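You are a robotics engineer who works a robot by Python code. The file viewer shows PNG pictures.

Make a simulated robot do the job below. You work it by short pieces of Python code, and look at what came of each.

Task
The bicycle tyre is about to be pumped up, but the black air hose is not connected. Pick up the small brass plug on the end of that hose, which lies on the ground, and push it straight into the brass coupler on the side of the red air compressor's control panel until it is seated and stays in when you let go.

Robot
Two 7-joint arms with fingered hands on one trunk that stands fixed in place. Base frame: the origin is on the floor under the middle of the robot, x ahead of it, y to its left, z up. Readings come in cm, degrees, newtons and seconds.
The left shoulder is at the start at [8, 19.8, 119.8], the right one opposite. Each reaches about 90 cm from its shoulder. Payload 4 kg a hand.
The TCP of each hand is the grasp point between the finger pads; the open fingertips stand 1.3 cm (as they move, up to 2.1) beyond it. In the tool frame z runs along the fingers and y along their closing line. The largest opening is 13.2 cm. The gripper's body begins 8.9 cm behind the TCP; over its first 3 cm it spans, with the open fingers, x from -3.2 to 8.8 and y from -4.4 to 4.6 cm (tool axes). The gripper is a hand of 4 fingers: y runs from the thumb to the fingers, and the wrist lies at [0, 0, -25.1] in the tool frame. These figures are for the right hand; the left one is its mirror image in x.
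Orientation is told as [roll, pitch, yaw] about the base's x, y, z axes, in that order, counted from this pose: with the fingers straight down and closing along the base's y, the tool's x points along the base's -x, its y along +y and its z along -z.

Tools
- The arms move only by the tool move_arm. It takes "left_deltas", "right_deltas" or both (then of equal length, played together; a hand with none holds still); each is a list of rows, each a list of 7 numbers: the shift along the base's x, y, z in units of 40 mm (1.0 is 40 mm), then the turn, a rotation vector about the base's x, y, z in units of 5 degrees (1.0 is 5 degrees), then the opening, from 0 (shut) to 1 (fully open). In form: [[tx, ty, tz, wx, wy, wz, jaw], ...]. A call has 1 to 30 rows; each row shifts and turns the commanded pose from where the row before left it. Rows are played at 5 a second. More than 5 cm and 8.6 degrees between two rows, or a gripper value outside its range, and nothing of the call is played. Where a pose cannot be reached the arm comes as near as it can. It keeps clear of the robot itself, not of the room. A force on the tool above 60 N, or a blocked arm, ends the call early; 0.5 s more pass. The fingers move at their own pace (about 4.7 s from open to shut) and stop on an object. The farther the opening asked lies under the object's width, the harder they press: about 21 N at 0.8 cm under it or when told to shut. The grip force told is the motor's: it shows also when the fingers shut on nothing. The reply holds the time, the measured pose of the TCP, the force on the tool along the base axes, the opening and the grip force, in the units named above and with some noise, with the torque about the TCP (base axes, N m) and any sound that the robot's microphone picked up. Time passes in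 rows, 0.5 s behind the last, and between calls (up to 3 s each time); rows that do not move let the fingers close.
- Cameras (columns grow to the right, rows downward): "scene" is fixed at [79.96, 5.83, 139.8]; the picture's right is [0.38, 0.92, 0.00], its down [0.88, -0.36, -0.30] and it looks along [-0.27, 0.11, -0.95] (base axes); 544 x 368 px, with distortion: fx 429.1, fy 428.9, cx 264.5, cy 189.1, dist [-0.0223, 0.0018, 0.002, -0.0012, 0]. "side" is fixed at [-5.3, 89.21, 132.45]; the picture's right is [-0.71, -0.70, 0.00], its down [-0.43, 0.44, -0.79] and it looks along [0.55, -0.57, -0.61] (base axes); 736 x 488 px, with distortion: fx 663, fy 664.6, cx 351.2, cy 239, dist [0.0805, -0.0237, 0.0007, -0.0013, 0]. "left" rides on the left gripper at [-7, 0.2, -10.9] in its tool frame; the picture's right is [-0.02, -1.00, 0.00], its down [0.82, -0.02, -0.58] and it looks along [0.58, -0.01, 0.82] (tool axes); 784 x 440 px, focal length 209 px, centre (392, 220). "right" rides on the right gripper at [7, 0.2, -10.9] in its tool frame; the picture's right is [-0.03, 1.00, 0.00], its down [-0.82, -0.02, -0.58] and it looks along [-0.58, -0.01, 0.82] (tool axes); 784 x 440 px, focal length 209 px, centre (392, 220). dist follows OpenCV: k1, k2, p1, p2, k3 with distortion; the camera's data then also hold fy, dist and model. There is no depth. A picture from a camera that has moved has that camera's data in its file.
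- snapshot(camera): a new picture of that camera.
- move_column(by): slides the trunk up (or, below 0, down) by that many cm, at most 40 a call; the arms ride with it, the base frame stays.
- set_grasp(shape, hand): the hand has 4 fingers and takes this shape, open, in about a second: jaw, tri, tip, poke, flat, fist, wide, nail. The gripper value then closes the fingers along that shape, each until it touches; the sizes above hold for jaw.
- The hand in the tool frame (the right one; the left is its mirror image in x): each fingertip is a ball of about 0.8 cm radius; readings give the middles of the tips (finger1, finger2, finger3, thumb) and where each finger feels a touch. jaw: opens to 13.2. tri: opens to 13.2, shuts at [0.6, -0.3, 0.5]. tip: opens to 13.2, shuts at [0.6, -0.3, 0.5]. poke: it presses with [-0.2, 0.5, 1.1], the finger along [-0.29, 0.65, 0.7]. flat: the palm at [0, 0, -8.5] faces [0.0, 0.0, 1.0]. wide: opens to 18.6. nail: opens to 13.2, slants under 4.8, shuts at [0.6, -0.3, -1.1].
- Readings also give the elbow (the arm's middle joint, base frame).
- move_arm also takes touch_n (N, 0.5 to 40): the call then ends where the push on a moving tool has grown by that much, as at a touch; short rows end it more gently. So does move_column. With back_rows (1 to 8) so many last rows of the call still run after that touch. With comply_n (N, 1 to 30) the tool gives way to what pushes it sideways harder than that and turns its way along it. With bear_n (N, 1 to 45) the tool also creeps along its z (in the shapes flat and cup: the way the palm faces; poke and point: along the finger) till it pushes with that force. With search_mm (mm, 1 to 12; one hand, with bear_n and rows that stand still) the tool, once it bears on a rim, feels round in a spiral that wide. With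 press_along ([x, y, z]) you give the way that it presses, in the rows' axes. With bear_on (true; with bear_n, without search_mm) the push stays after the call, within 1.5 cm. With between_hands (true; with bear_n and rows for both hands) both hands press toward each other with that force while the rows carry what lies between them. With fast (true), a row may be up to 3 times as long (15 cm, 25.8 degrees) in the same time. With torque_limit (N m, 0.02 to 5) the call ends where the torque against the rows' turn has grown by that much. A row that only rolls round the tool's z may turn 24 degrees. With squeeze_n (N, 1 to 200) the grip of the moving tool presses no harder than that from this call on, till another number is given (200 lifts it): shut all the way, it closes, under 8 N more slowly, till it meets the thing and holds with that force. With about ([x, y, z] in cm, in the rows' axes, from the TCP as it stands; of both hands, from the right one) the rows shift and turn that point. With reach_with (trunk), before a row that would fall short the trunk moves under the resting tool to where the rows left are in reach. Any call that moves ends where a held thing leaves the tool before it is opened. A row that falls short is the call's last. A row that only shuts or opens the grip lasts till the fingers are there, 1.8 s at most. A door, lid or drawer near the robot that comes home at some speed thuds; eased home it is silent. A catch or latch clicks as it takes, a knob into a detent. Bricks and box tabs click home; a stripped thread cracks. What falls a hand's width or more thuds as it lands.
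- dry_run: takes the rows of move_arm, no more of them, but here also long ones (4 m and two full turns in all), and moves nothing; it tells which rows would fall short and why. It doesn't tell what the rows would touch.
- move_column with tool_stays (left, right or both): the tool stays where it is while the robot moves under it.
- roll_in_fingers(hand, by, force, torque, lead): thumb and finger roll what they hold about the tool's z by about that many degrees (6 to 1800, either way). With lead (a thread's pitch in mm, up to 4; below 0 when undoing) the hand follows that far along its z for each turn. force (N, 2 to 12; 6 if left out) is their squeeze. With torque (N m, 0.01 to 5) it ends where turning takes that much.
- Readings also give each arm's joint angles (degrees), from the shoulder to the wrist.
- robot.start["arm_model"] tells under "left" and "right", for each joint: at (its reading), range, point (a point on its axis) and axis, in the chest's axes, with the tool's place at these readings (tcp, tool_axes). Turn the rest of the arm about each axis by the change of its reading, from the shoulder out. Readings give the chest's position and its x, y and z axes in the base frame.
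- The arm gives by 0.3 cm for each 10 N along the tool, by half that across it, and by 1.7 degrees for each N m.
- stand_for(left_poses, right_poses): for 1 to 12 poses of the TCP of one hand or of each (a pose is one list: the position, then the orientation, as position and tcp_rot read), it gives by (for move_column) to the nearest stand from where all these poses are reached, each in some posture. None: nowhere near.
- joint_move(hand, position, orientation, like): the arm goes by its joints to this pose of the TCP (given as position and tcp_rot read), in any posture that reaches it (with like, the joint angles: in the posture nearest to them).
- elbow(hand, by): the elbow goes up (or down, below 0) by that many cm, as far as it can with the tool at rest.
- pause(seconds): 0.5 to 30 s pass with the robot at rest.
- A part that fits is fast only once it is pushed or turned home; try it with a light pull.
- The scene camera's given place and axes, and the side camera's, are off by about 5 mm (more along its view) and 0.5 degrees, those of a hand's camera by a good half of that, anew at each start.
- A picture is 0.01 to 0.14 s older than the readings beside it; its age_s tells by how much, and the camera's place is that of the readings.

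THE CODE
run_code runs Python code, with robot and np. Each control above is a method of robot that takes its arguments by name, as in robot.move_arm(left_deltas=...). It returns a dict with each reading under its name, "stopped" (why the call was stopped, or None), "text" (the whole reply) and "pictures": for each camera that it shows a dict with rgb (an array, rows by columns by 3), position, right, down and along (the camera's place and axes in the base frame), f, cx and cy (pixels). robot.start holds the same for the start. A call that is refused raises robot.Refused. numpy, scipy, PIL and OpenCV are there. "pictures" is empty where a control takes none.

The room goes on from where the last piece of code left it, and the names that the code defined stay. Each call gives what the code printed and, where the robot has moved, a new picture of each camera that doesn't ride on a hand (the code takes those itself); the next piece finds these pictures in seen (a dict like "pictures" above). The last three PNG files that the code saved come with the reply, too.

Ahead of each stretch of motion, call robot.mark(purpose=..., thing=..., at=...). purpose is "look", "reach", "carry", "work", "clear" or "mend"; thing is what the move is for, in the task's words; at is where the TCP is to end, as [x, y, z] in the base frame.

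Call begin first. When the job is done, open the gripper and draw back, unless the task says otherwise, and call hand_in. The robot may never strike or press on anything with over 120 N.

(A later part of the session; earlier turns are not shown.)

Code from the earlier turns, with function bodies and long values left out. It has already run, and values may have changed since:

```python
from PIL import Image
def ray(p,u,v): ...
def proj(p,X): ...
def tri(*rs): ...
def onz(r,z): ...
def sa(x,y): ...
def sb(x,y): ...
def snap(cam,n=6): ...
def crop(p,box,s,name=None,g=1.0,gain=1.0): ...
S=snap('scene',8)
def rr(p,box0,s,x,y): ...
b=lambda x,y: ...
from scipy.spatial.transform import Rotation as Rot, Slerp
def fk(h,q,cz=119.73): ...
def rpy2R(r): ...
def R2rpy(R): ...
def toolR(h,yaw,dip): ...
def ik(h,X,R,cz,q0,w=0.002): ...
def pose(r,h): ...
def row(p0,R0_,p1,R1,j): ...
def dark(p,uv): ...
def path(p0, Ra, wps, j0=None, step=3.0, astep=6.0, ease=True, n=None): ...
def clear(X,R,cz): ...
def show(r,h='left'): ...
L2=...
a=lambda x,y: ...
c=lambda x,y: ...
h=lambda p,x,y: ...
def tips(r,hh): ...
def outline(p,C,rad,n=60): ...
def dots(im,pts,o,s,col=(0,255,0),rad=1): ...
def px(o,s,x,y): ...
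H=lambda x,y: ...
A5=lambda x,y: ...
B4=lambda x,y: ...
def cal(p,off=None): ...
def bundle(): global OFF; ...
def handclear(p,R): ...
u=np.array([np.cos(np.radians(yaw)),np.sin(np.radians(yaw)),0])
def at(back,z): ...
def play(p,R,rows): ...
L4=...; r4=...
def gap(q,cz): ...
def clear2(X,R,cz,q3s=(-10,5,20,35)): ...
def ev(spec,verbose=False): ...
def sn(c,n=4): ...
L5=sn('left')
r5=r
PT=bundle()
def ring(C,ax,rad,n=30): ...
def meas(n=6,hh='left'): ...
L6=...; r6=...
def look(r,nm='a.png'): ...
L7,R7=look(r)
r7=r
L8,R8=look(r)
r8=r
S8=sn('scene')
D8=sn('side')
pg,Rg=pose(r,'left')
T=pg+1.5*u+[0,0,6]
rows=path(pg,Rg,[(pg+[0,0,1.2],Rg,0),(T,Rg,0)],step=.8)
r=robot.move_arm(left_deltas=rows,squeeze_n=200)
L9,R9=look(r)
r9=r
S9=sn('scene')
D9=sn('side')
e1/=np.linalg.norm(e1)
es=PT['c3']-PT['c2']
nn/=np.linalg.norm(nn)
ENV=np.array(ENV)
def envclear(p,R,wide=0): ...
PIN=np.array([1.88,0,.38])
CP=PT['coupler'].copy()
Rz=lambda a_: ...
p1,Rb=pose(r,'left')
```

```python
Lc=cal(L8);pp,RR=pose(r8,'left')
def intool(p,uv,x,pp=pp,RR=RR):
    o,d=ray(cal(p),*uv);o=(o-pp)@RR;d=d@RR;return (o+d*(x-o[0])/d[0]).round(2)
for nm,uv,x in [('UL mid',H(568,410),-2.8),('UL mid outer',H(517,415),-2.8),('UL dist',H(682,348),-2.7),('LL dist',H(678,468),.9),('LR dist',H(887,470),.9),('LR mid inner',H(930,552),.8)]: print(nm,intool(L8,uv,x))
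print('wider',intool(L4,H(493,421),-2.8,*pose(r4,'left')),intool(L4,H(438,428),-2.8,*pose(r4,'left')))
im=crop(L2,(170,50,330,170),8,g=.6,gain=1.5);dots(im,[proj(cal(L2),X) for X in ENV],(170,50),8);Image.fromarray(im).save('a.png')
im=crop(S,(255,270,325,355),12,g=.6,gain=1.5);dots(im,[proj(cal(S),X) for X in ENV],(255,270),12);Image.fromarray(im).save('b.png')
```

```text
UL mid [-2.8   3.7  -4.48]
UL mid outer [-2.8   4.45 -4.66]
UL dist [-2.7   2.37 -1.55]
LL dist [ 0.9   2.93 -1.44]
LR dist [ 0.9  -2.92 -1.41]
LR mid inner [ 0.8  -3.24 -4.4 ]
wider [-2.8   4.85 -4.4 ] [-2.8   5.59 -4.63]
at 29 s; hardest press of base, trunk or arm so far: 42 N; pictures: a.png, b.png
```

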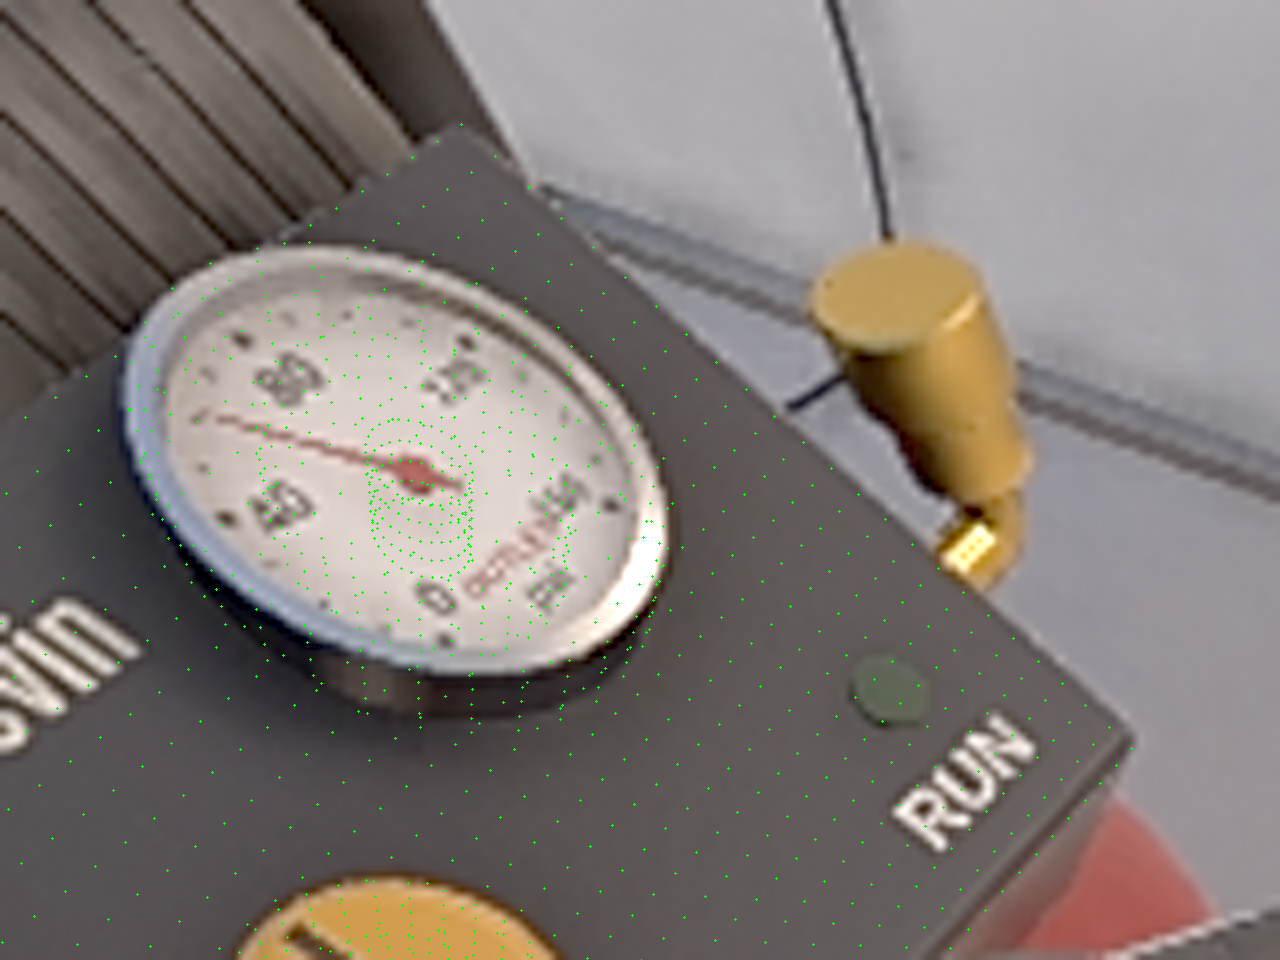

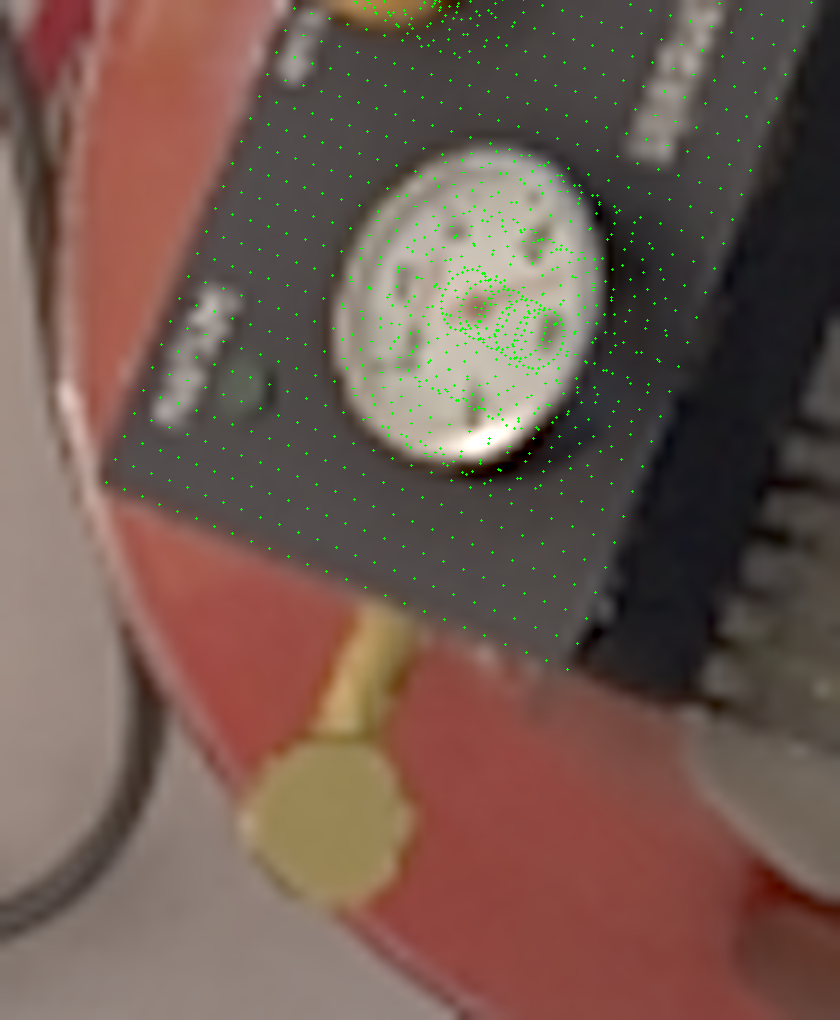

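```python
def envclear(p,R,wide=0):
    Q=(ENV-p)@R
    d=np.linalg.norm(np.maximum(np.maximum(np.array([-3.4,-4.6,-16])-Q,Q-np.array([3.4,4.6,-8.7])),0),axis=1).min();o=[d]
    k=[[1.8,2.9,-8.7],[1.8,4.1+.6*wide,-4.4],[1.8,2.95+.85*wide,-1.45],[1.8,1.45+wide,.5]]
    seg=np.vstack([np.linspace(k[i],k[i+1],8) for i in range(3)])
    o.append(np.linalg.norm(Q[:,None]-seg,axis=2).min()-1.1)
    return np.round(o,1)
for dy in [25,30,35,40,45,50,55]:
    R_=Rz(dy)@Rb;X=CP+[0,0,1.6]-R_@PIN
    print(dy,'d2',envclear(X,R_),envclear(X,R_,.7),'d1.2',envclear(X+[0,0,.8],R_),[clear2(X,R_,c)[1] for c in (70.1,66,63,61)])
print(fk('right',np.array(r['right_joint angles']),r['chest position'][2])[2].round(1),r['right_position'])
```

```text
25 d2 [ 2.8 -0.1] [ 2.8 -0.6] d1.2 [3.4 0.3] [61.3, 60.0, 59.3, 58.8]
30 d2 [3.3 0. ] [ 3.3 -0.5] d1.2 [3.9 0.5] [61.9, 60.7, 59.9, 59.5]
35 d2 [3.8 0.2] [ 3.8 -0.3] d1.2 [4.4 0.6] [62.7, 61.5, 60.8, 60.3]
40 d2 [4.3 0.3] [ 4.3 -0.2] d1.2 [4.9 0.7] [63.7, 62.5, 61.8, 61.3]
45 d2 [4.8 0.5] [ 4.8 -0. ] d1.2 [5.3 0.9] [64.9, 63.7, 62.9, 62.5]
50 d2 [5.4 0.6] [5.4 0.2] d1.2 [5.8 1.1] [66.1, 65.0, 64.2, 63.8]
55 d2 [6.  0.8] [6.  0.3] d1.2 [6.4 1.2] [67.5, 66.4, 65.7, 65.3]
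[[  8.1 -19.7  80.1]
 [  8.1 -19.7  70.1]
 [  1.9 -20.9  54.5]
 [ 16.1 -18.1  45.1]
 [ 26.2 -16.1  46.6]
 [ 44.1 -12.6  56.4]
 [ 44.1 -12.6  49.4]] [44.03, -12.57, 31.09]
at 29 s; hardest press of base, trunk or arm so far: 42 N; pictures: none, as the robot has not moved
```

```python
RC=Rz(45)@Rb
HV=CP+[0,0,3.6+10]-RC@PIN
wps=[([67,-1.4,25],Rb,0),([72,-.5,41],Rz(16)@Rb,0),([80,4.5,47.5],Rz(35)@Rb,0),(HV,RC,0)]
rows=path(p1,Rb,wps,step=2.2,astep=4)
d=robot.dry_run(left_deltas=rows+[[0,0,-1.3,0,0,0,0]])['text'];print(len(rows),HV,d)
q=np.array(r['left_joint angles'])
for p,R_ in play(p1,Rb,rows): q,e=ik('left',p,R_,70.1,q);print(p.round(1),q.round(0),round(gap(q,70.1)[0],1),envclear(p,R_))
```

```text
26 [85.62157401  9.30936131 48.25793699] every row is in reach
left fingertips at the last pose, as now bent (base frame): [[86.5, 10.7, 44.3], [84.6, 10.3, 41.2], [85.8, 7.8, 41.2], [87.1, 9.5, 44.3]]
[65.5 -0.9 12.2] [-20.   9.  13.  47.   0. -12.  95.] 8.8 [15.2 18.7]
[65.6 -1.  13.2] [-20.   7.  15.  49.   1. -14.  96.] 8.9 [14.8 18. ]
[65.6 -1.1 14.2] [-20.   6.  17.  51.   2. -17.  96.] 9.1 [14.2 17.2]
[65.7 -1.1 15.4] [-20.   4.  18.  53.   3. -20.  97.] 9.3 [13.7 16.4]
[65.9 -1.2 16.8] [-20.   3.  20.  55.   4. -23.  98.] 9.7 [13.1 15.4]
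[66.  -1.3 18.5] [-20.   1.  23.  58.   5. -26.  98.] 10.3 [12.7 14.3]
[66.3 -1.3 20.4] [-20.  -0.  25.  60.   6. -30.  99.] 11.0 [12.3 13.1]
[66.6 -1.4 22.5] [-20.  -1.  27.  62.   8. -34. 100.] 11.8 [12.2 12. ]
[67.  -1.4 24.8] [-20.  -2.  30.  64.   9. -39. 100.] 12.8 [12.3 11.1]
[67.4 -1.4 27.4] [-21.  -3.  33.  66.   6. -43. 107.] 14.0 [12.5 10.6]
[68.  -1.3 30.2] [-22.  -2.  35.  68.   4. -49. 113.] 15.2 [12.9 10.2]
[68.8 -1.2 33.2] [-23.  -1.  37.  68.   2. -55. 119.] 16.6 [13.4 10.4]
[69.8 -1.  36.1] [-23.   1.  39.  68.   0. -60. 123.] 17.8 [14.  10.9]
[70.8 -0.8 38.8] [-24.   4.  41.  67.  -1. -64. 127.] 19.0 [14.9 11.8]
[72.  -0.5 41. ] [-24.   7.  42.  65.  -2. -68. 131.] 20.1 [15.9 12.3]
[73.5  0.1 43. ] [-25.  12.  41.  62.  -5. -72. 136.] 21.7 [16.8 12.3]
[75.3  1.2 44.8] [-24.  17.  40.  58.  -8. -74. 141.] 23.5 [17.4 12. ]
[77.1  2.4 46.2] [-24.  23.  38.  54. -10. -75. 144.] 25.5 [17.7 11.5]
[78.8  3.6 47.1] [-23.  28.  36.  50. -12. -76. 147.] 27.4 [17.4 11.1]
[80.2  4.7 47.6] [-22.  33.  33.  46. -15. -76. 151.] 29.1 [16.9 10.7]
[81.5  5.6 47.8] [-22.  37.  30.  43. -17. -75. 153.] 30.6 [16.3 10.3]
[82.5  6.5 48. ] [-21.  41.  28.  40. -18. -74. 155.] 31.9 [15.7 10.1]
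[83.4  7.3 48.1] [-20.  44.  25.  37. -20. -74. 156.] 33.2 [15.2  9.9]
[84.2  8.  48.2] [-20.  48.  23.  34. -21. -73. 158.] 34.4 [14.7  9.6]
[84.9  8.7 48.2] [-19.  51.  20.  32. -23. -72. 160.] 35.5 [14.3  9.4]
[85.6  9.3 48.3] [-19.  54.  17.  30. -24. -71. 161.] 36.7 [13.9  9.1]
at 29 s; hardest press of base, trunk or arm so far: 42 N; pictures: scene, side
```

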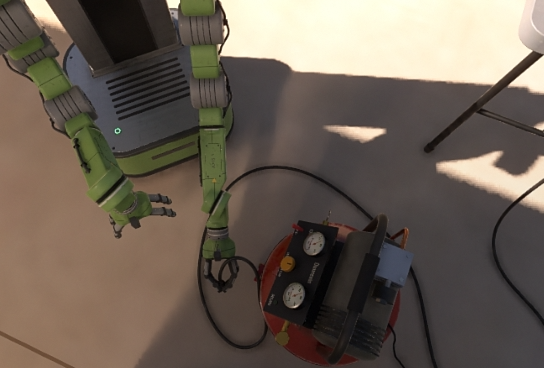

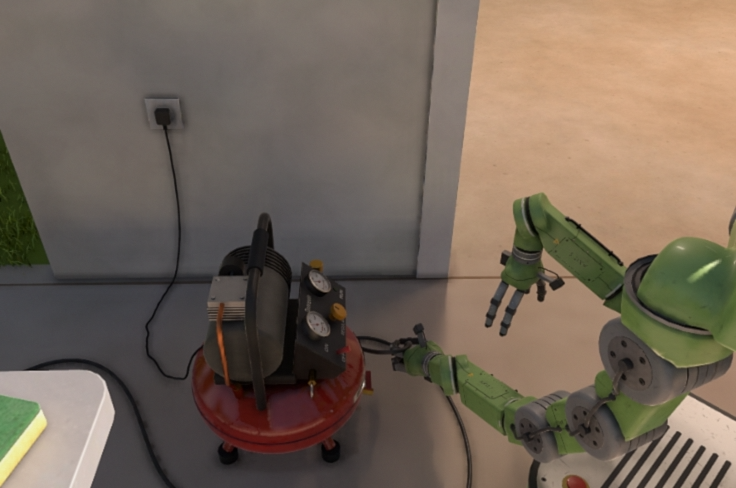

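```python
RC=Rz(43)@Rb
HV=CP+[0,0,3.6+10]-RC@PIN
wps=[([67,-1.4,25],Rb,0),([72,-.5,41],Rz(16)@Rb,0),([80.5,6,47.5],Rz(36)@Rb,0)]
rows=path(p1,Rb,wps,step=2.0,astep=4)
d=robot.dry_run(left_deltas=rows)['text'];print(d)
if d.startswith('every'):
    robot.mark(purpose='carry',thing='brass plug to the coupler',at=list(HV))
    r=robot.move_arm(left_deltas=rows);show(r)
    L10=sn('left');r10=r;S10=sn('scene');D10=sn('side')
    crop(L10,(0,0,784,440),2,'a.png',g=.7,gain=1.3)
    c=proj(cal(D10),pose(r,'left')[0]).astype(int)
    crop(D10,(c[0]-40,c[1]-40,c[0]+60,c[1]+50),10,'b.png',g=.6,gain=1.5)
```

```text
every row is in reach
left fingertips at the last pose, as now bent (base frame): [[81.6, 7.2, 48.8], [79.7, 7.1, 45.7], [80.5, 4.5, 45.7], [82.0, 5.9, 48.8]]
{'stopped': None, 'time_s': 34.6, 'position': [80.41, 5.87, 47.49], 'tcp_rot': [0.6, -59.1, 15.8], 'contact_force': [0.2, -0.1, -1.4], 'ft_torque': [-0.03, -0.06, 0.01], 'width': 0.23, 'grasp_force': 20.7, 'shape': 'jaw', 'fingertips': [[-1.77, 0.66, 0.39], [1.78, 1.24, 0.38], [1.71, -1.15, 0.39], [-1.78, -0.27, 0.41]], 'touch': [None, [1.88, 0.83, 0.25], [1.91, -0.77, 0.29], None], 'joint angles': [-21.1, 32.0, 35.1, 44.8, -14.6, -75.5, 150.1], 'elbow': [32.0, 10.41, 52.61], "left joints allow a turn about the tool's z of": [320.0, -20.0], 'chest position': [0.2, -0.08, 70.1]}
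   left joints allow a turn about the tool's z of: [320.0, -20.0]
   trunk travel left (down, up): [-11.0, 73.0]
   hardest press of base, trunk or arm so far: 42 N
   stops so far: 2
at 35 s; hardest press of base, trunk or arm so far: 42 N; pictures: scene, side, a.png, b.png
```

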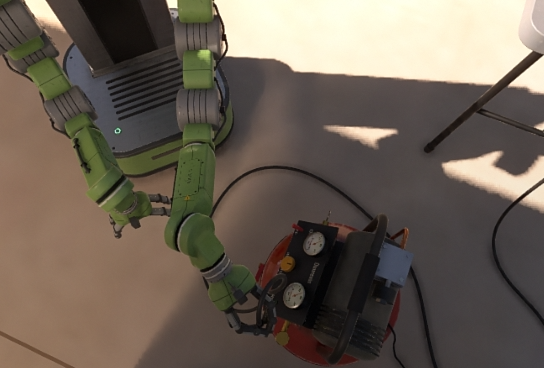

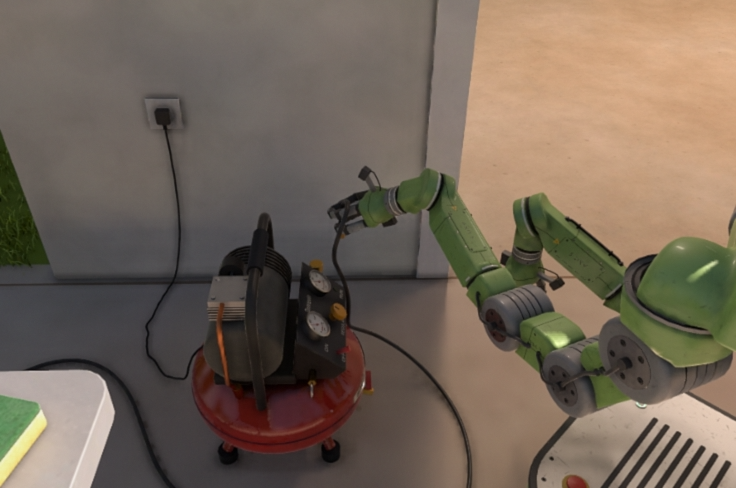

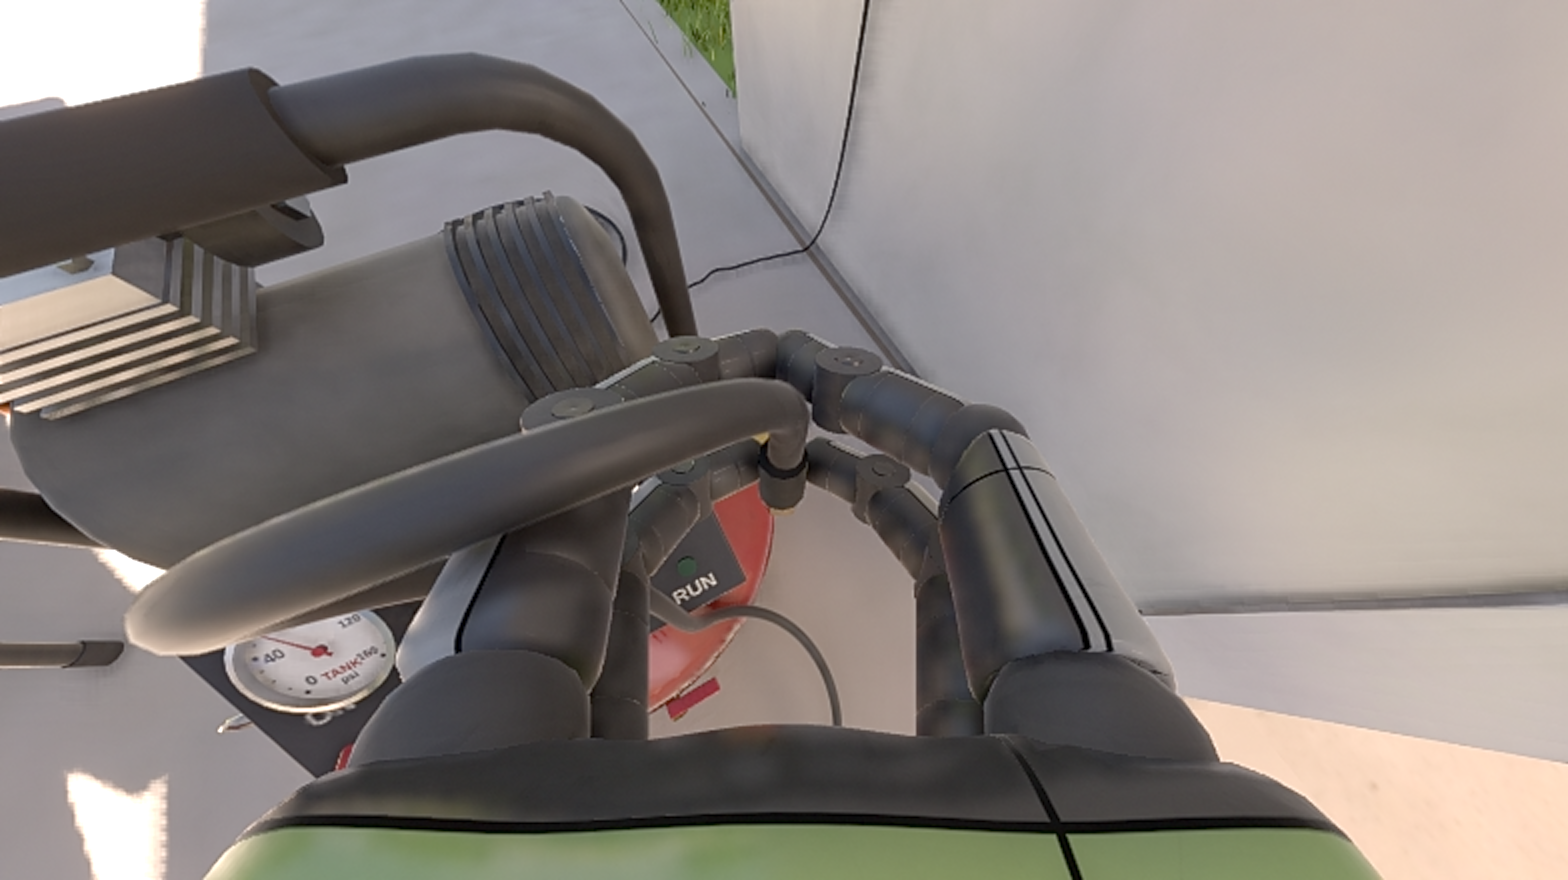

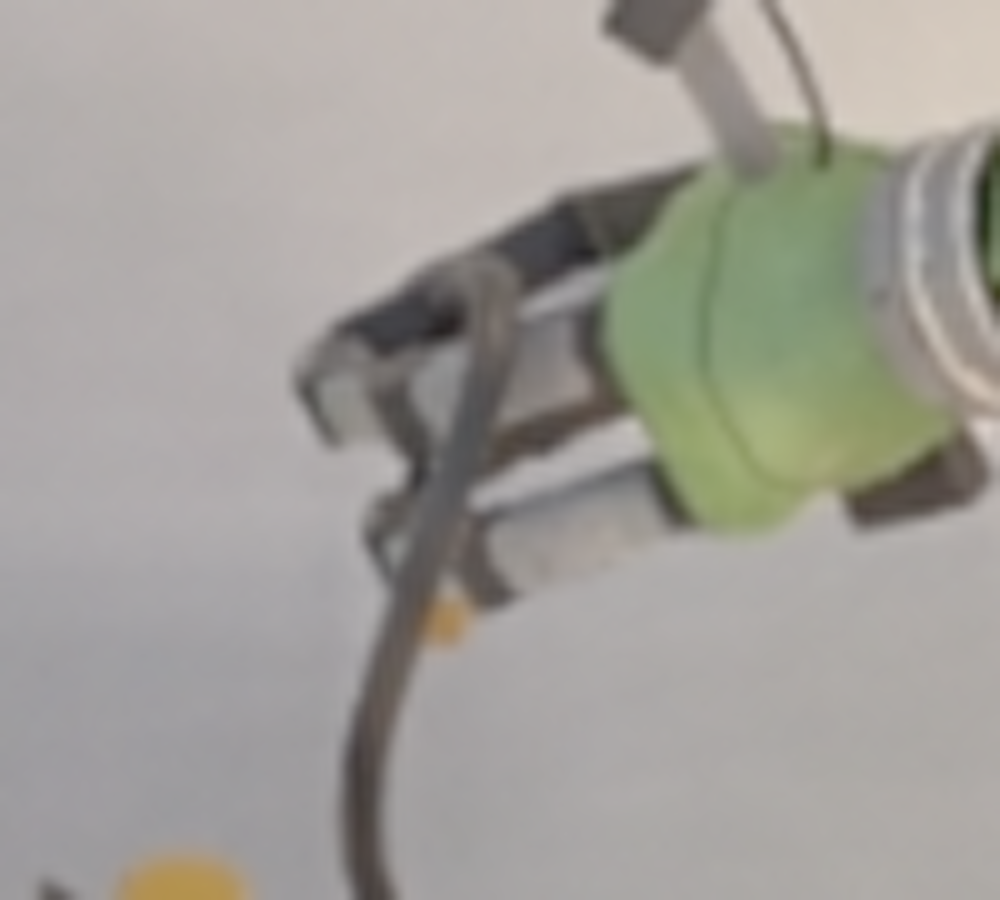

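```python
pp,RR=pose(r8,'left');PTL={n:(PT[n]-pp)@RR for n in ('boot top','boot bot','brass bot')};print(PTL)
def overlay(L,r,box,s,coup=True,ptl=None):
    p_,R_=pose(r,'left');im=crop(L,box,s,g=.6,gain=1.3);ptl=ptl or PTL
    ax=R_@(ptl['boot top']-ptl['brass bot'])
    for n_,rad in (('boot top',.65),('boot bot',.85),('brass bot',.85)): dots(im,[proj(cal(L),X) for X in ring(p_+R_@ptl[n_],ax,rad)],box[:2],s)
    if coup: dots(im,[proj(cal(L),X) for X in ring(CP,[0,0,1],1.6,50)],box[:2],s,(255,0,0))
    return im
Image.fromarray(np.hstack([overlay(L10,r10,(367,205,417,270),14),overlay(L8,r8,(367,205,417,270),14)])).save('a.png')
Image.fromarray(overlay(D10,r10,(295,200,365,285),12)).save('b.png')
```

```text
{'boot top': array([ 0.89513068, -0.1494599 , -0.2832986 ]), 'boot bot': array([ 4.05395177, -0.01215271,  1.85753783]), 'brass bot': array([5.12459218, 0.00715866, 2.49148746])}
at 35 s; hardest press of base, trunk or arm so far: 42 N; pictures: a.png, b.png
```

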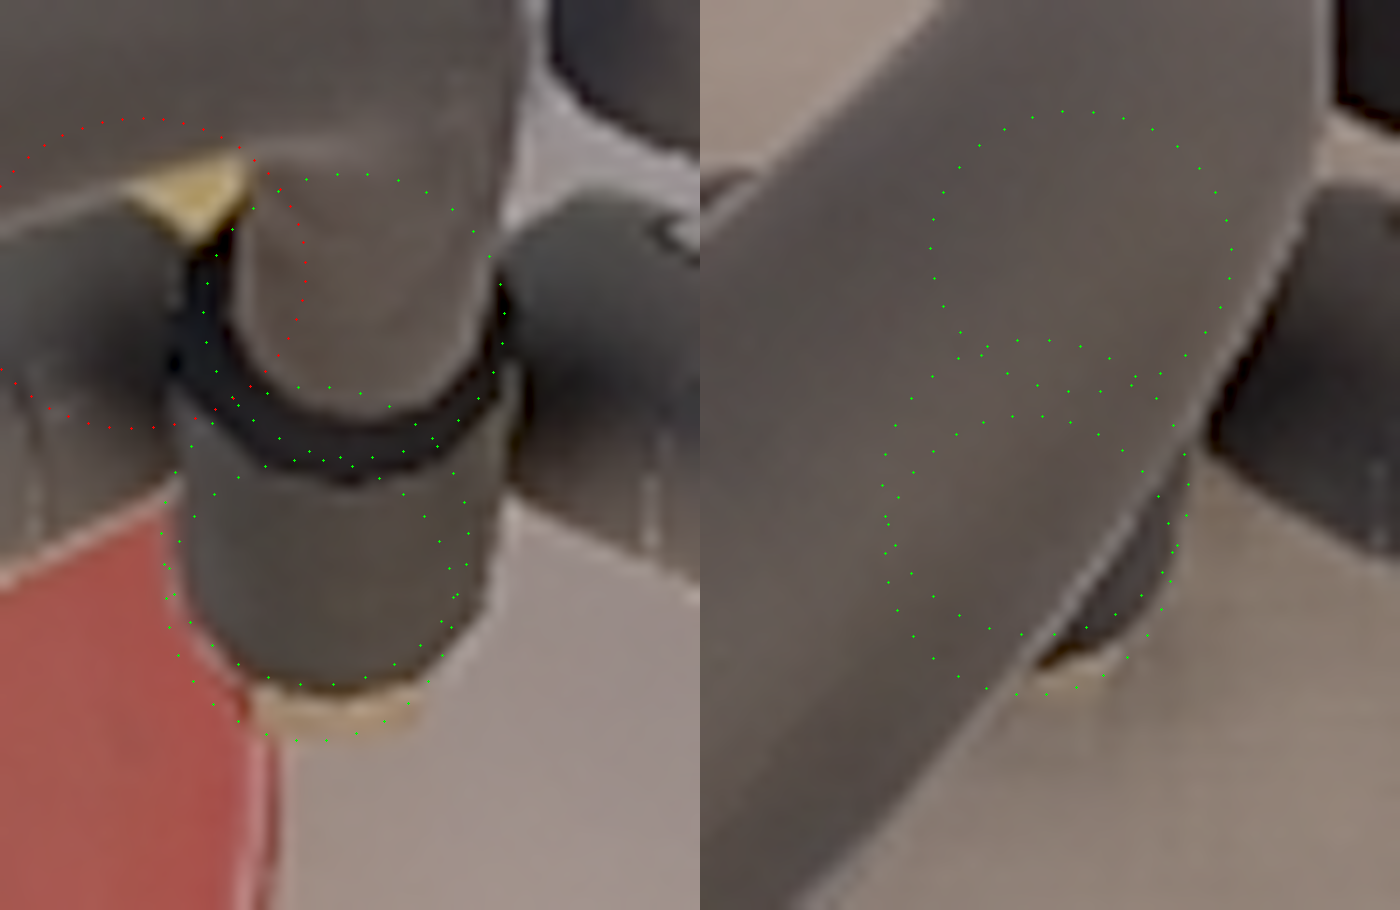

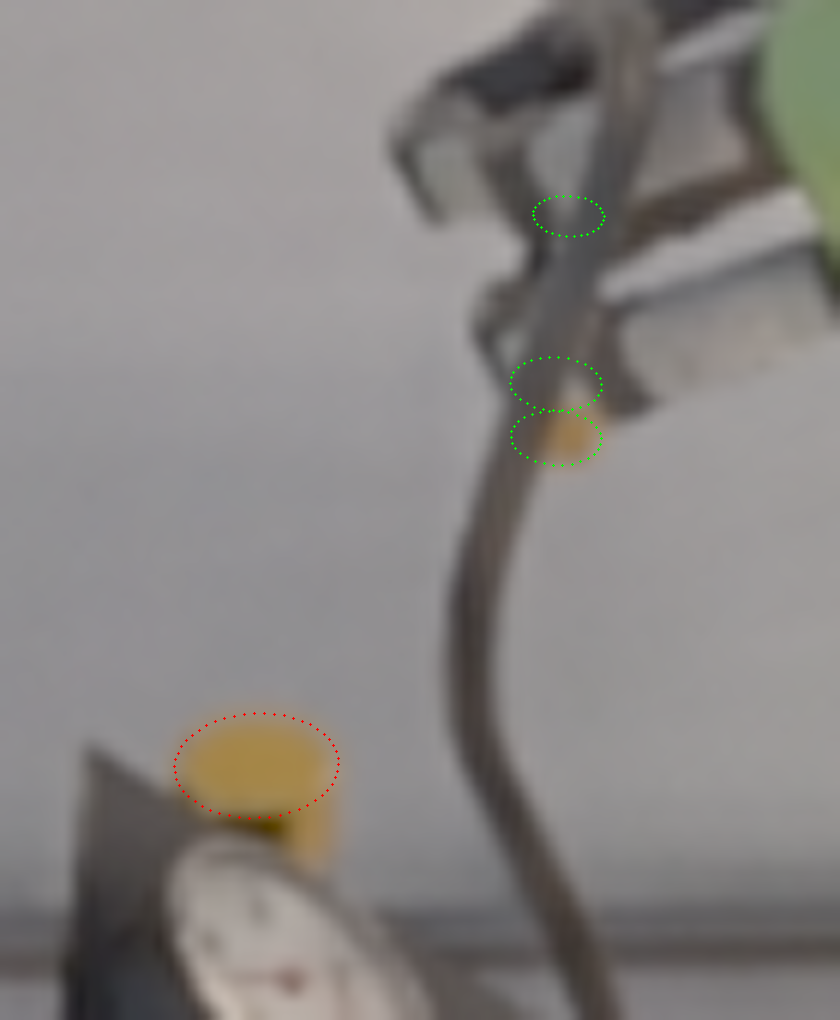

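```python
def camM(p):
    M=np.column_stack([p['right'],p['down'],p['along']]);U,_,V=np.linalg.svd(M);return U@V
for L_,r_ in((L4,r4),(L5,r5),(L6,r6),(L7,r7),(L8,r8),(L9,r9),(L10,r10)):
    p_,R_=pose(r_,'left');print(((L_['position']-p_)@R_).round(2),Rot.from_matrix(R_.T@camM(L_)).as_rotvec(degrees=True).round(2))
pp,RR=pose(r8,'left');CT=(L8['position']-pp)@RR;CR=RR.T@camM(L8)
def tpose(L): R_=camM(L)@CR.T;return L['position']-R_@CT,R_
p_,R_=tpose(L10);print(p_,R2rpy(R_))
zt=(p_+R_@PTL['boot top'])[2]
top=onz(ray(cal(L10),*px((367,205),14,345,325)),zt);bb=onz(ray(cal(L10),*px((367,205),14,333,545)),zt-3.8);br=onz(ray(cal(L10),*px((367,205),14,335,600)),zt-5.0)
print(top,bb,br,(top-p_)@R_,(bb-p_)@R_,(br-p_)@R_)
crop(L10,(362,200,422,270),14,'a.png',g=.6,gain=1.3)
```

```text
[ -7.05   0.16 -10.64] [-27.42  28.08 -88.28]
[ -6.98   0.19 -10.81] [-27.34  28.05 -88.27]
[ -6.96   0.15 -10.91] [-27.36  28.11 -88.28]
[ -6.94   0.17 -10.94] [-27.34  28.03 -88.3 ]
[ -6.94   0.18 -10.93] [-27.34  28.03 -88.3 ]
[ -6.93   0.26 -10.74] [-27.4   28.08 -88.31]
[ -7.18   0.05 -10.73] [-27.57  28.05 -88.39]
[80.69617076  5.83893441 47.57405153] [  0.63972538 -58.9413618   15.93488164]
[79.68  5.54 46.95] [79.87  5.62 43.15] [79.91  5.61 41.95] [ 1.08104178 -0.00192692 -0.5854486 ] [ 4.23068425 -0.00101239  1.55049416] [ 5.24022473 -0.02886253  2.19991881]
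at 35 s; hardest press of base, trunk or arm so far: 42 N; pictures: a.png
```

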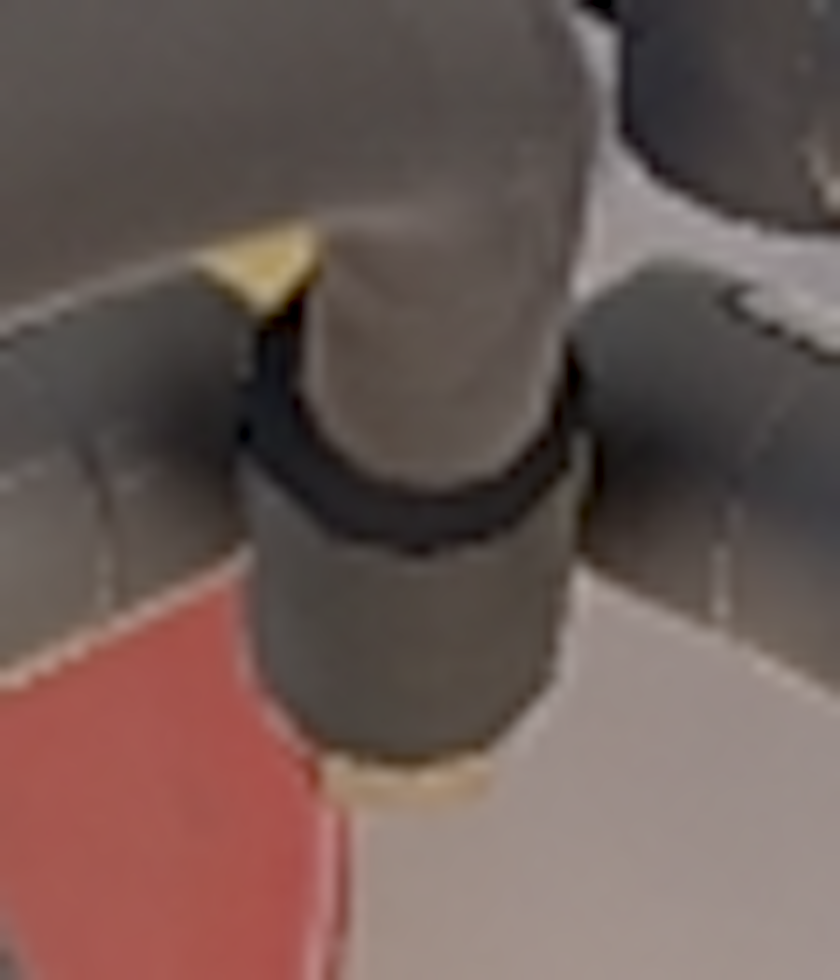

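```python
PTL={'boot top':(top-p_)@R_,'boot bot':(bb-p_)@R_,'brass bot':(br-p_)@R_};END=PTL['brass bot']
HV=CP+[0,0,9.5]-RC@END
rows=path(p_,R_,[(HV,RC,0)],step=1.1,astep=2)
d=robot.dry_run(left_deltas=rows)['text'];print(HV,d)
if d.startswith('every'):
    robot.mark(purpose='carry',thing='brass plug to the coupler',at=list(HV-[0,0,7]))
    r=robot.move_arm(left_deltas=rows);show(r)
    L11=sn('left');r11=r
    if not r['stopped']:
        r=robot.move_column(by=-7);show(r)
        L12=sn('left');r12=r;S12=sn('scene');D12=sn('side')
def overlay(L,Lp,box,s,coup=True,rad=1.5):
    p_,R_=tpose(Lp);im=crop(L,box,s,g=.6,gain=1.3)
    ax=R_@(PTL['boot top']-PTL['brass bot'])
    for n_,rd in (('boot top',.72),('boot bot',.85),('brass bot',.85)): dots(im,[proj(cal(L),X) for X in ring(p_+R_@PTL[n_],ax,rd)],box[:2],s)
    if coup: dots(im,[proj(cal(L),X) for X in ring(CP,[0,0,1],rad,50)],box[:2],s,(255,0,0))
    return im
Image.fromarray(np.hstack([overlay(L11,L11,(357,210,427,300),11),overlay(L12,L12,(357,210,427,300),11)])).save('a.png')
Image.fromarray(np.hstack([overlay(D12,L12,(285,205,355,290),11),overlay(S12,L12,(240,283,315,368),11)])).save('b.png')
crop(L12,(0,0,784,440),2,'c.png',g=.7,gain=1.3)
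p_,R_=tpose(L12);print(p_+R_@END,CP)
```

```text
[85.78387231  9.36389068 47.9756435 ] every row is in reach
left fingertips at the last pose, as now bent (base frame): [[86.6, 10.6, 49.3], [84.7, 10.3, 46.2], [85.6, 8.1, 46.2], [86.9, 9.7, 49.3]]
{'stopped': None, 'time_s': 36.7, 'position': [85.85, 9.54, 47.87], 'tcp_rot': [-0.3, -59.4, 23.4], 'contact_force': [0.1, 0.6, -0.9], 'ft_torque': [0.01, -0.05, 0.07], 'width': 0.23, 'grasp_force': 21.1, 'shape': 'jaw', 'fingertips': [[-1.77, 0.66, 0.39], [1.78, 1.24, 0.38], [1.71, -1.15, 0.39], [-1.78, -0.27, 0.41]], 'touch': [None, [1.91, 0.81, 0.28], [1.9, -0.79, 0.34], None], 'joint angles': [-18.0, 50.7, 21.5, 30.7, -22.5, -69.1, 157.8], 'elbow': [36.67, 10.51, 57.61], "left joints allow a turn about the tool's z of": [330.0, -10.0], 'chest position': [0.19, -0.09, 70.02]}
   left joints allow a turn about the tool's z of: [330.0, -10.0]
   trunk travel left (down, up): [-11.0, 73.0]
   hardest press of base, trunk or arm so far: 42 N
   stops so far: 2
{'stopped': None, 'time_s': 38.1, 'position': [85.74, 9.58, 40.88], 'tcp_rot': [-0.3, -59.4, 23.4], 'contact_force': [-0.2, -0.2, 0.1], 'ft_torque': [-0.01, -0.05, 0.04], 'width': 0.23, 'grasp_force': 18.4, 'shape': 'jaw', 'fingertips': [[-1.77, 0.66, 0.39], [1.78, 1.24, 0.38], [1.71, -1.15, 0.39], [-1.78, -0.27, 0.41]], 'touch': [None, [1.9, 0.83, 0.26], [1.92, -0.79, 0.35], None], 'joint angles': [-18.0, 51.0, 19.7, 32.6, -22.2, -69.4, 157.6], 'elbow': [36.56, 10.5, 50.32], 'chest position': [0.21, -0.0, 63.21]}
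   trunk travel left (down, up): [-4.0, 80.0]
   hardest press of base, trunk or arm so far: 42 N
   stops so far: 2
[85.12503958  9.28299242 35.40009698] [85.03659807  9.04344801 32.85075873]
at 38 s; hardest press of base, trunk or arm so far: 42 N; pictures: scene, side, a.png, b.png, c.png
```

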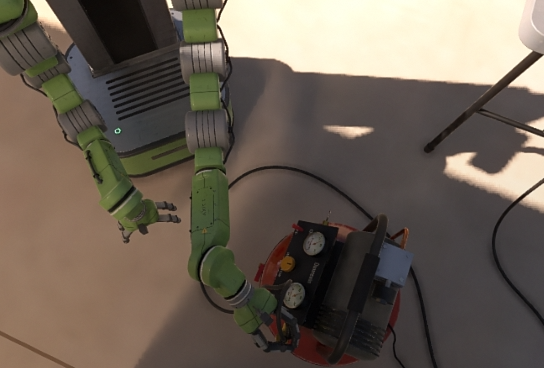

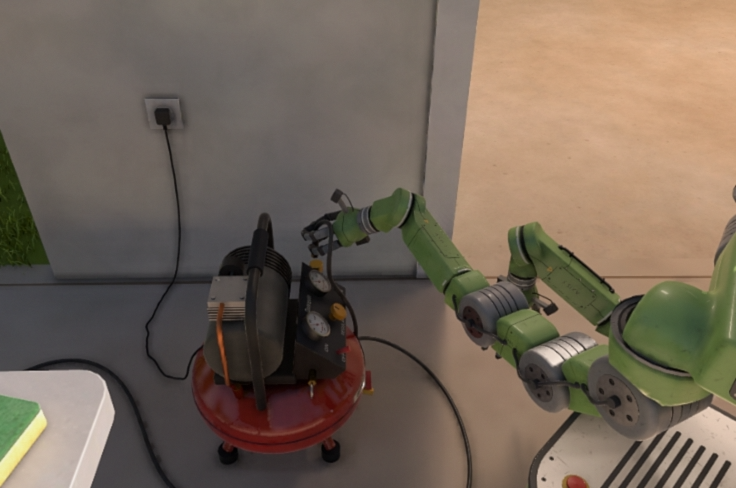

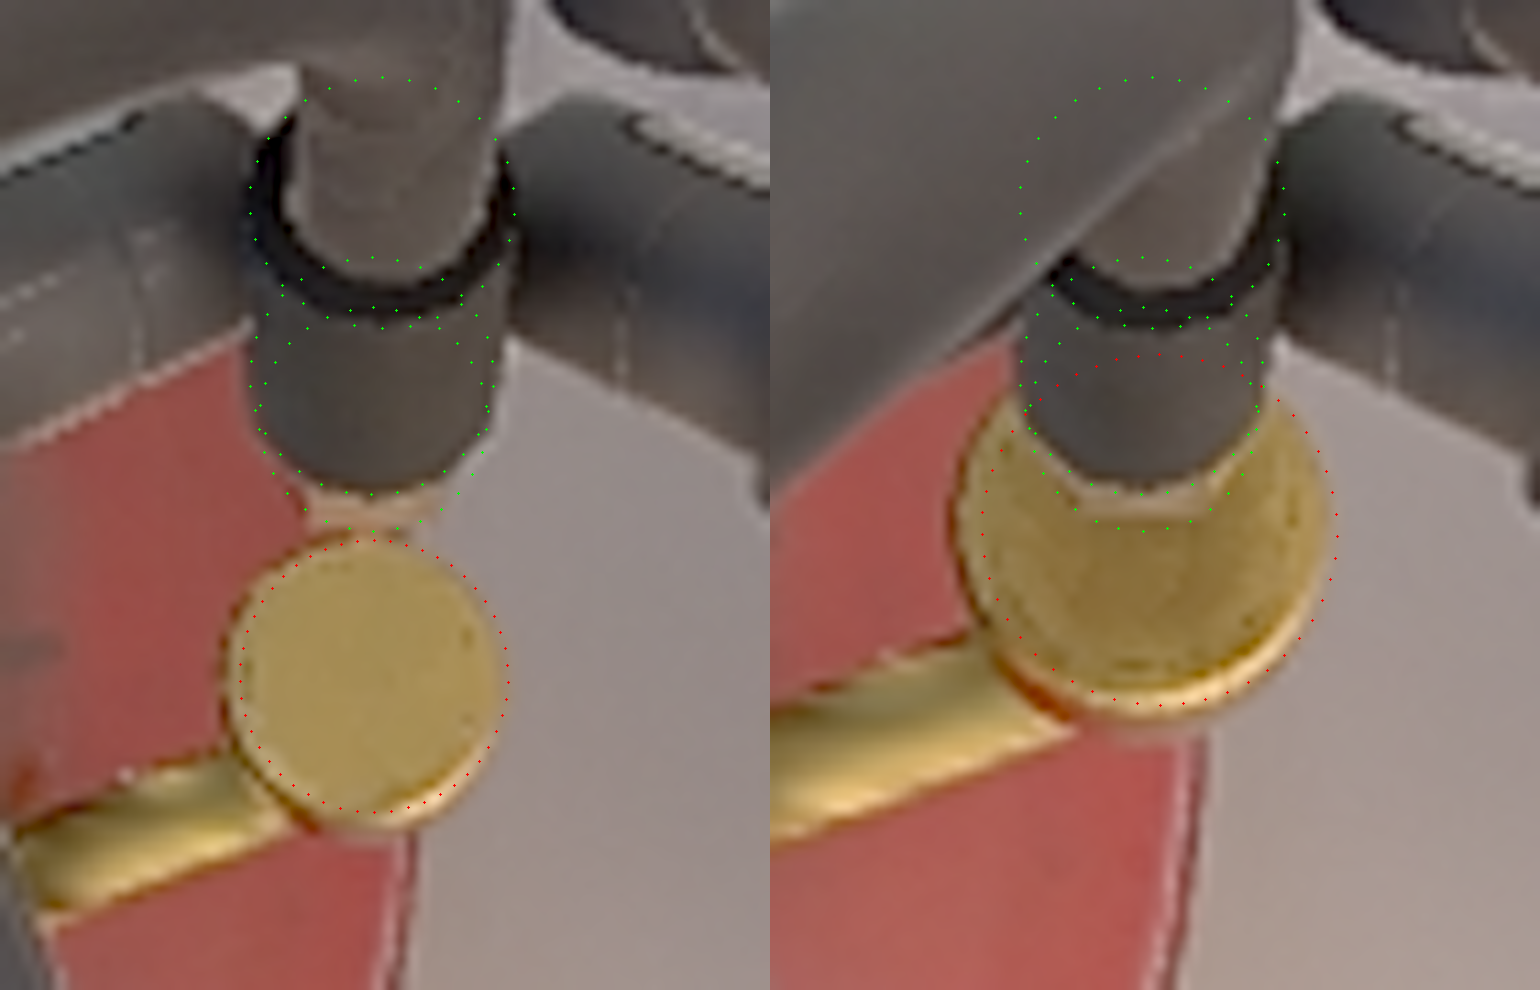

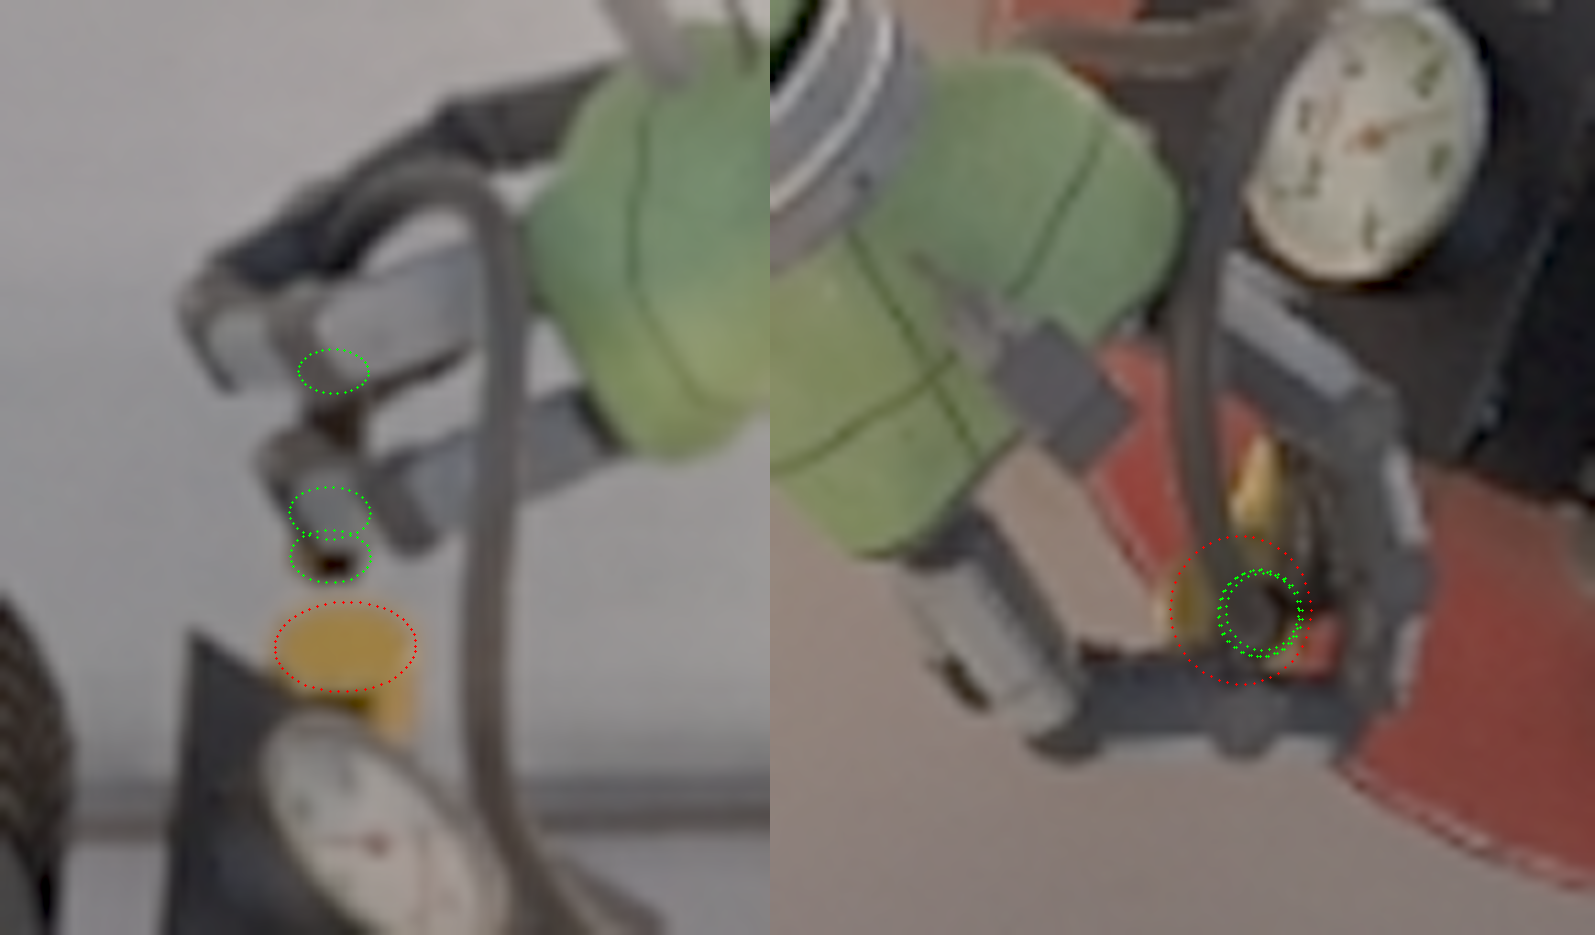

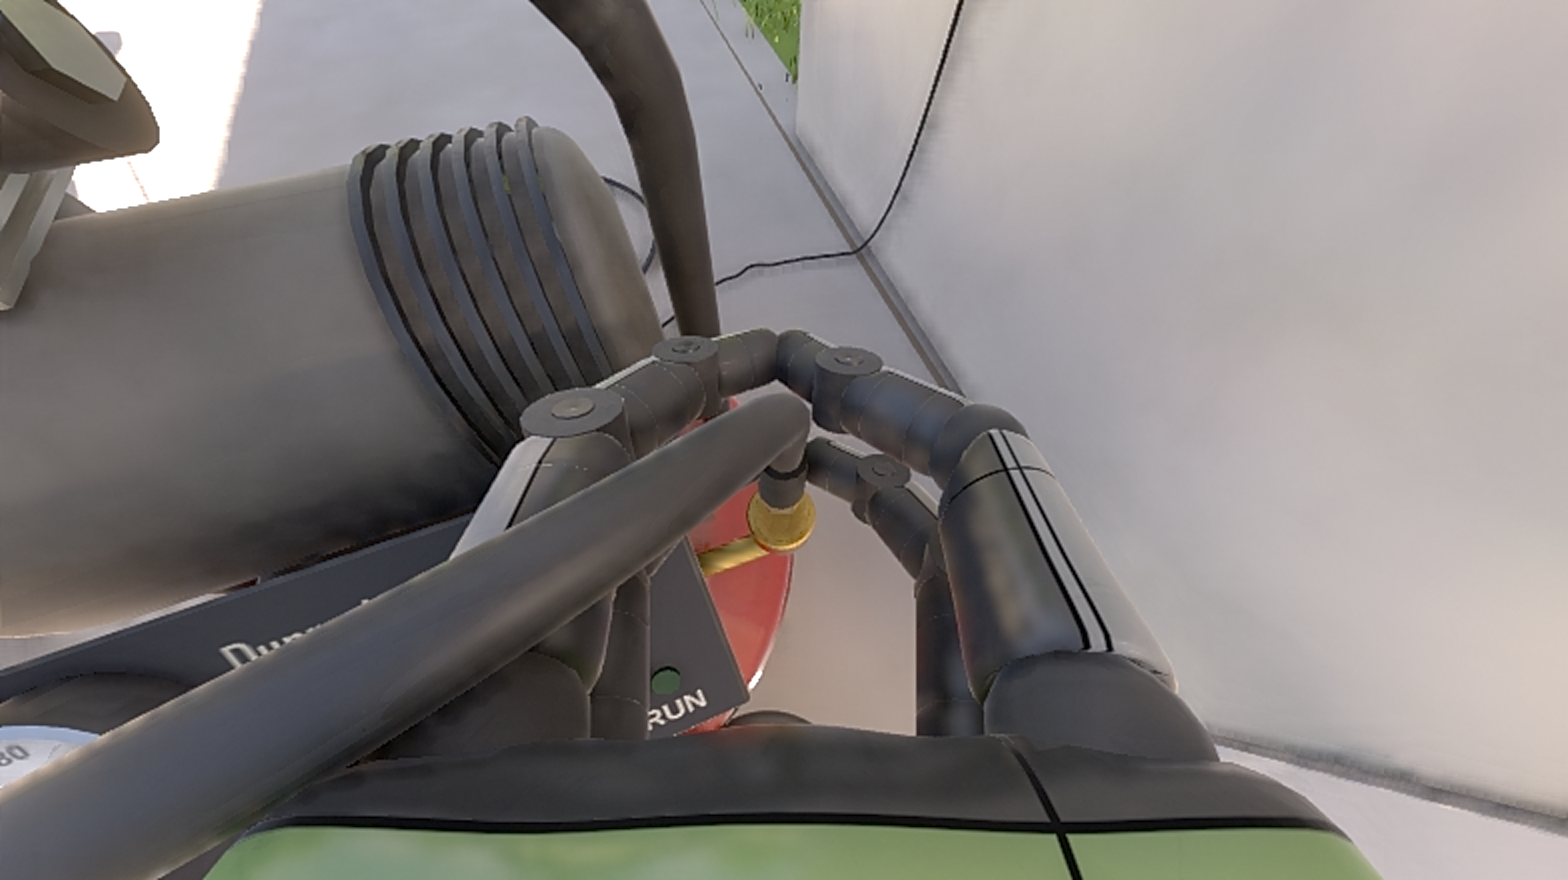

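```python
c11=onz(ray(cal(L11),*px((357,210),11,364,674)),CP[2]);c12=onz(ray(cal(L12),*px((357,210),11,374,522)),CP[2]);print(c11,c12)
print(tri(ray(cal(L11),*px((357,210),11,364,674)),ray(cal(L12),*px((357,210),11,374,522)),ray(cal(L2),*px((260,70),14,308,235))))
CP=c12.copy()
e=p_+R_@END;dv=CP-e;print(dv)
robot.mark(purpose='work',thing='brass plug into the coupler',at=list(p_+dv-[0,0,1.2]))
rows=[[dv[0]/8,dv[1]/8,-.4/4,0,0,0,0]]*2+[[0,0,-.4/4,0,0,0,0]]*3+[[0,0,-.15/4,0,0,0,0]]*9
r=robot.move_arm(left_deltas=rows,touch_n=4);show(r)
def look2():
    L=sn('left');D_=sn('side');p_,R_=tpose(L);print('tcp',p_.round(2),'end',(p_+R_@END).round(2),'CP',CP,'env',envclear(p_,R_))
    Image.fromarray(np.hstack([overlay(L,L,(357,205,427,285),12,rad=1.55),overlay(D_,L,(290,220,350,280),16)])).save('a.png')
    return L,D_
L13,D13=look2()
```

```text
[84.98  9.14 32.85] [85.    9.17 32.85]
(array([85.  ,  9.15, 32.83]), [0.01, 0.02, 0.01])
[-0.12503958 -0.11299242 -2.55009698]
{'stopped': None, 'time_s': 41.5, 'position': [85.38, 9.46, 37.78], 'tcp_rot': [0.2, -59.4, 23.2], 'contact_force': [0.2, -0.2, -0.2], 'ft_torque': [0.02, -0.1, 0.02], 'width': 0.0, 'grasp_force': 3.0, 'shape': 'jaw', 'fingertips': [[-1.77, 0.62, 0.38], [1.81, 0.49, 0.41], [1.79, -0.46, 0.39], [-1.83, -0.41, 0.38]], 'joint angles': [-18.2, 50.7, 16.6, 31.8, -25.4, -65.8, 159.9], 'elbow': [36.44, 10.38, 49.4], "left joints allow a turn about the tool's z of": [340.0, -10.0], 'chest position': [0.21, -0.0, 63.21]}
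   left joints allow a turn about the tool's z of: [340.0, -10.0]
   trunk travel left (down, up): [-4.0, 80.0]
   hardest press of base, trunk or arm so far: 42 N
   stops so far: 2
tcp [85.66  9.6  37.57] end [84.94  9.27 31.94] CP [85.    9.17 32.85] env [5.3 0.9]
at 42 s; hardest press of base, trunk or arm so far: 42 N; pictures: scene, side, a.png
```

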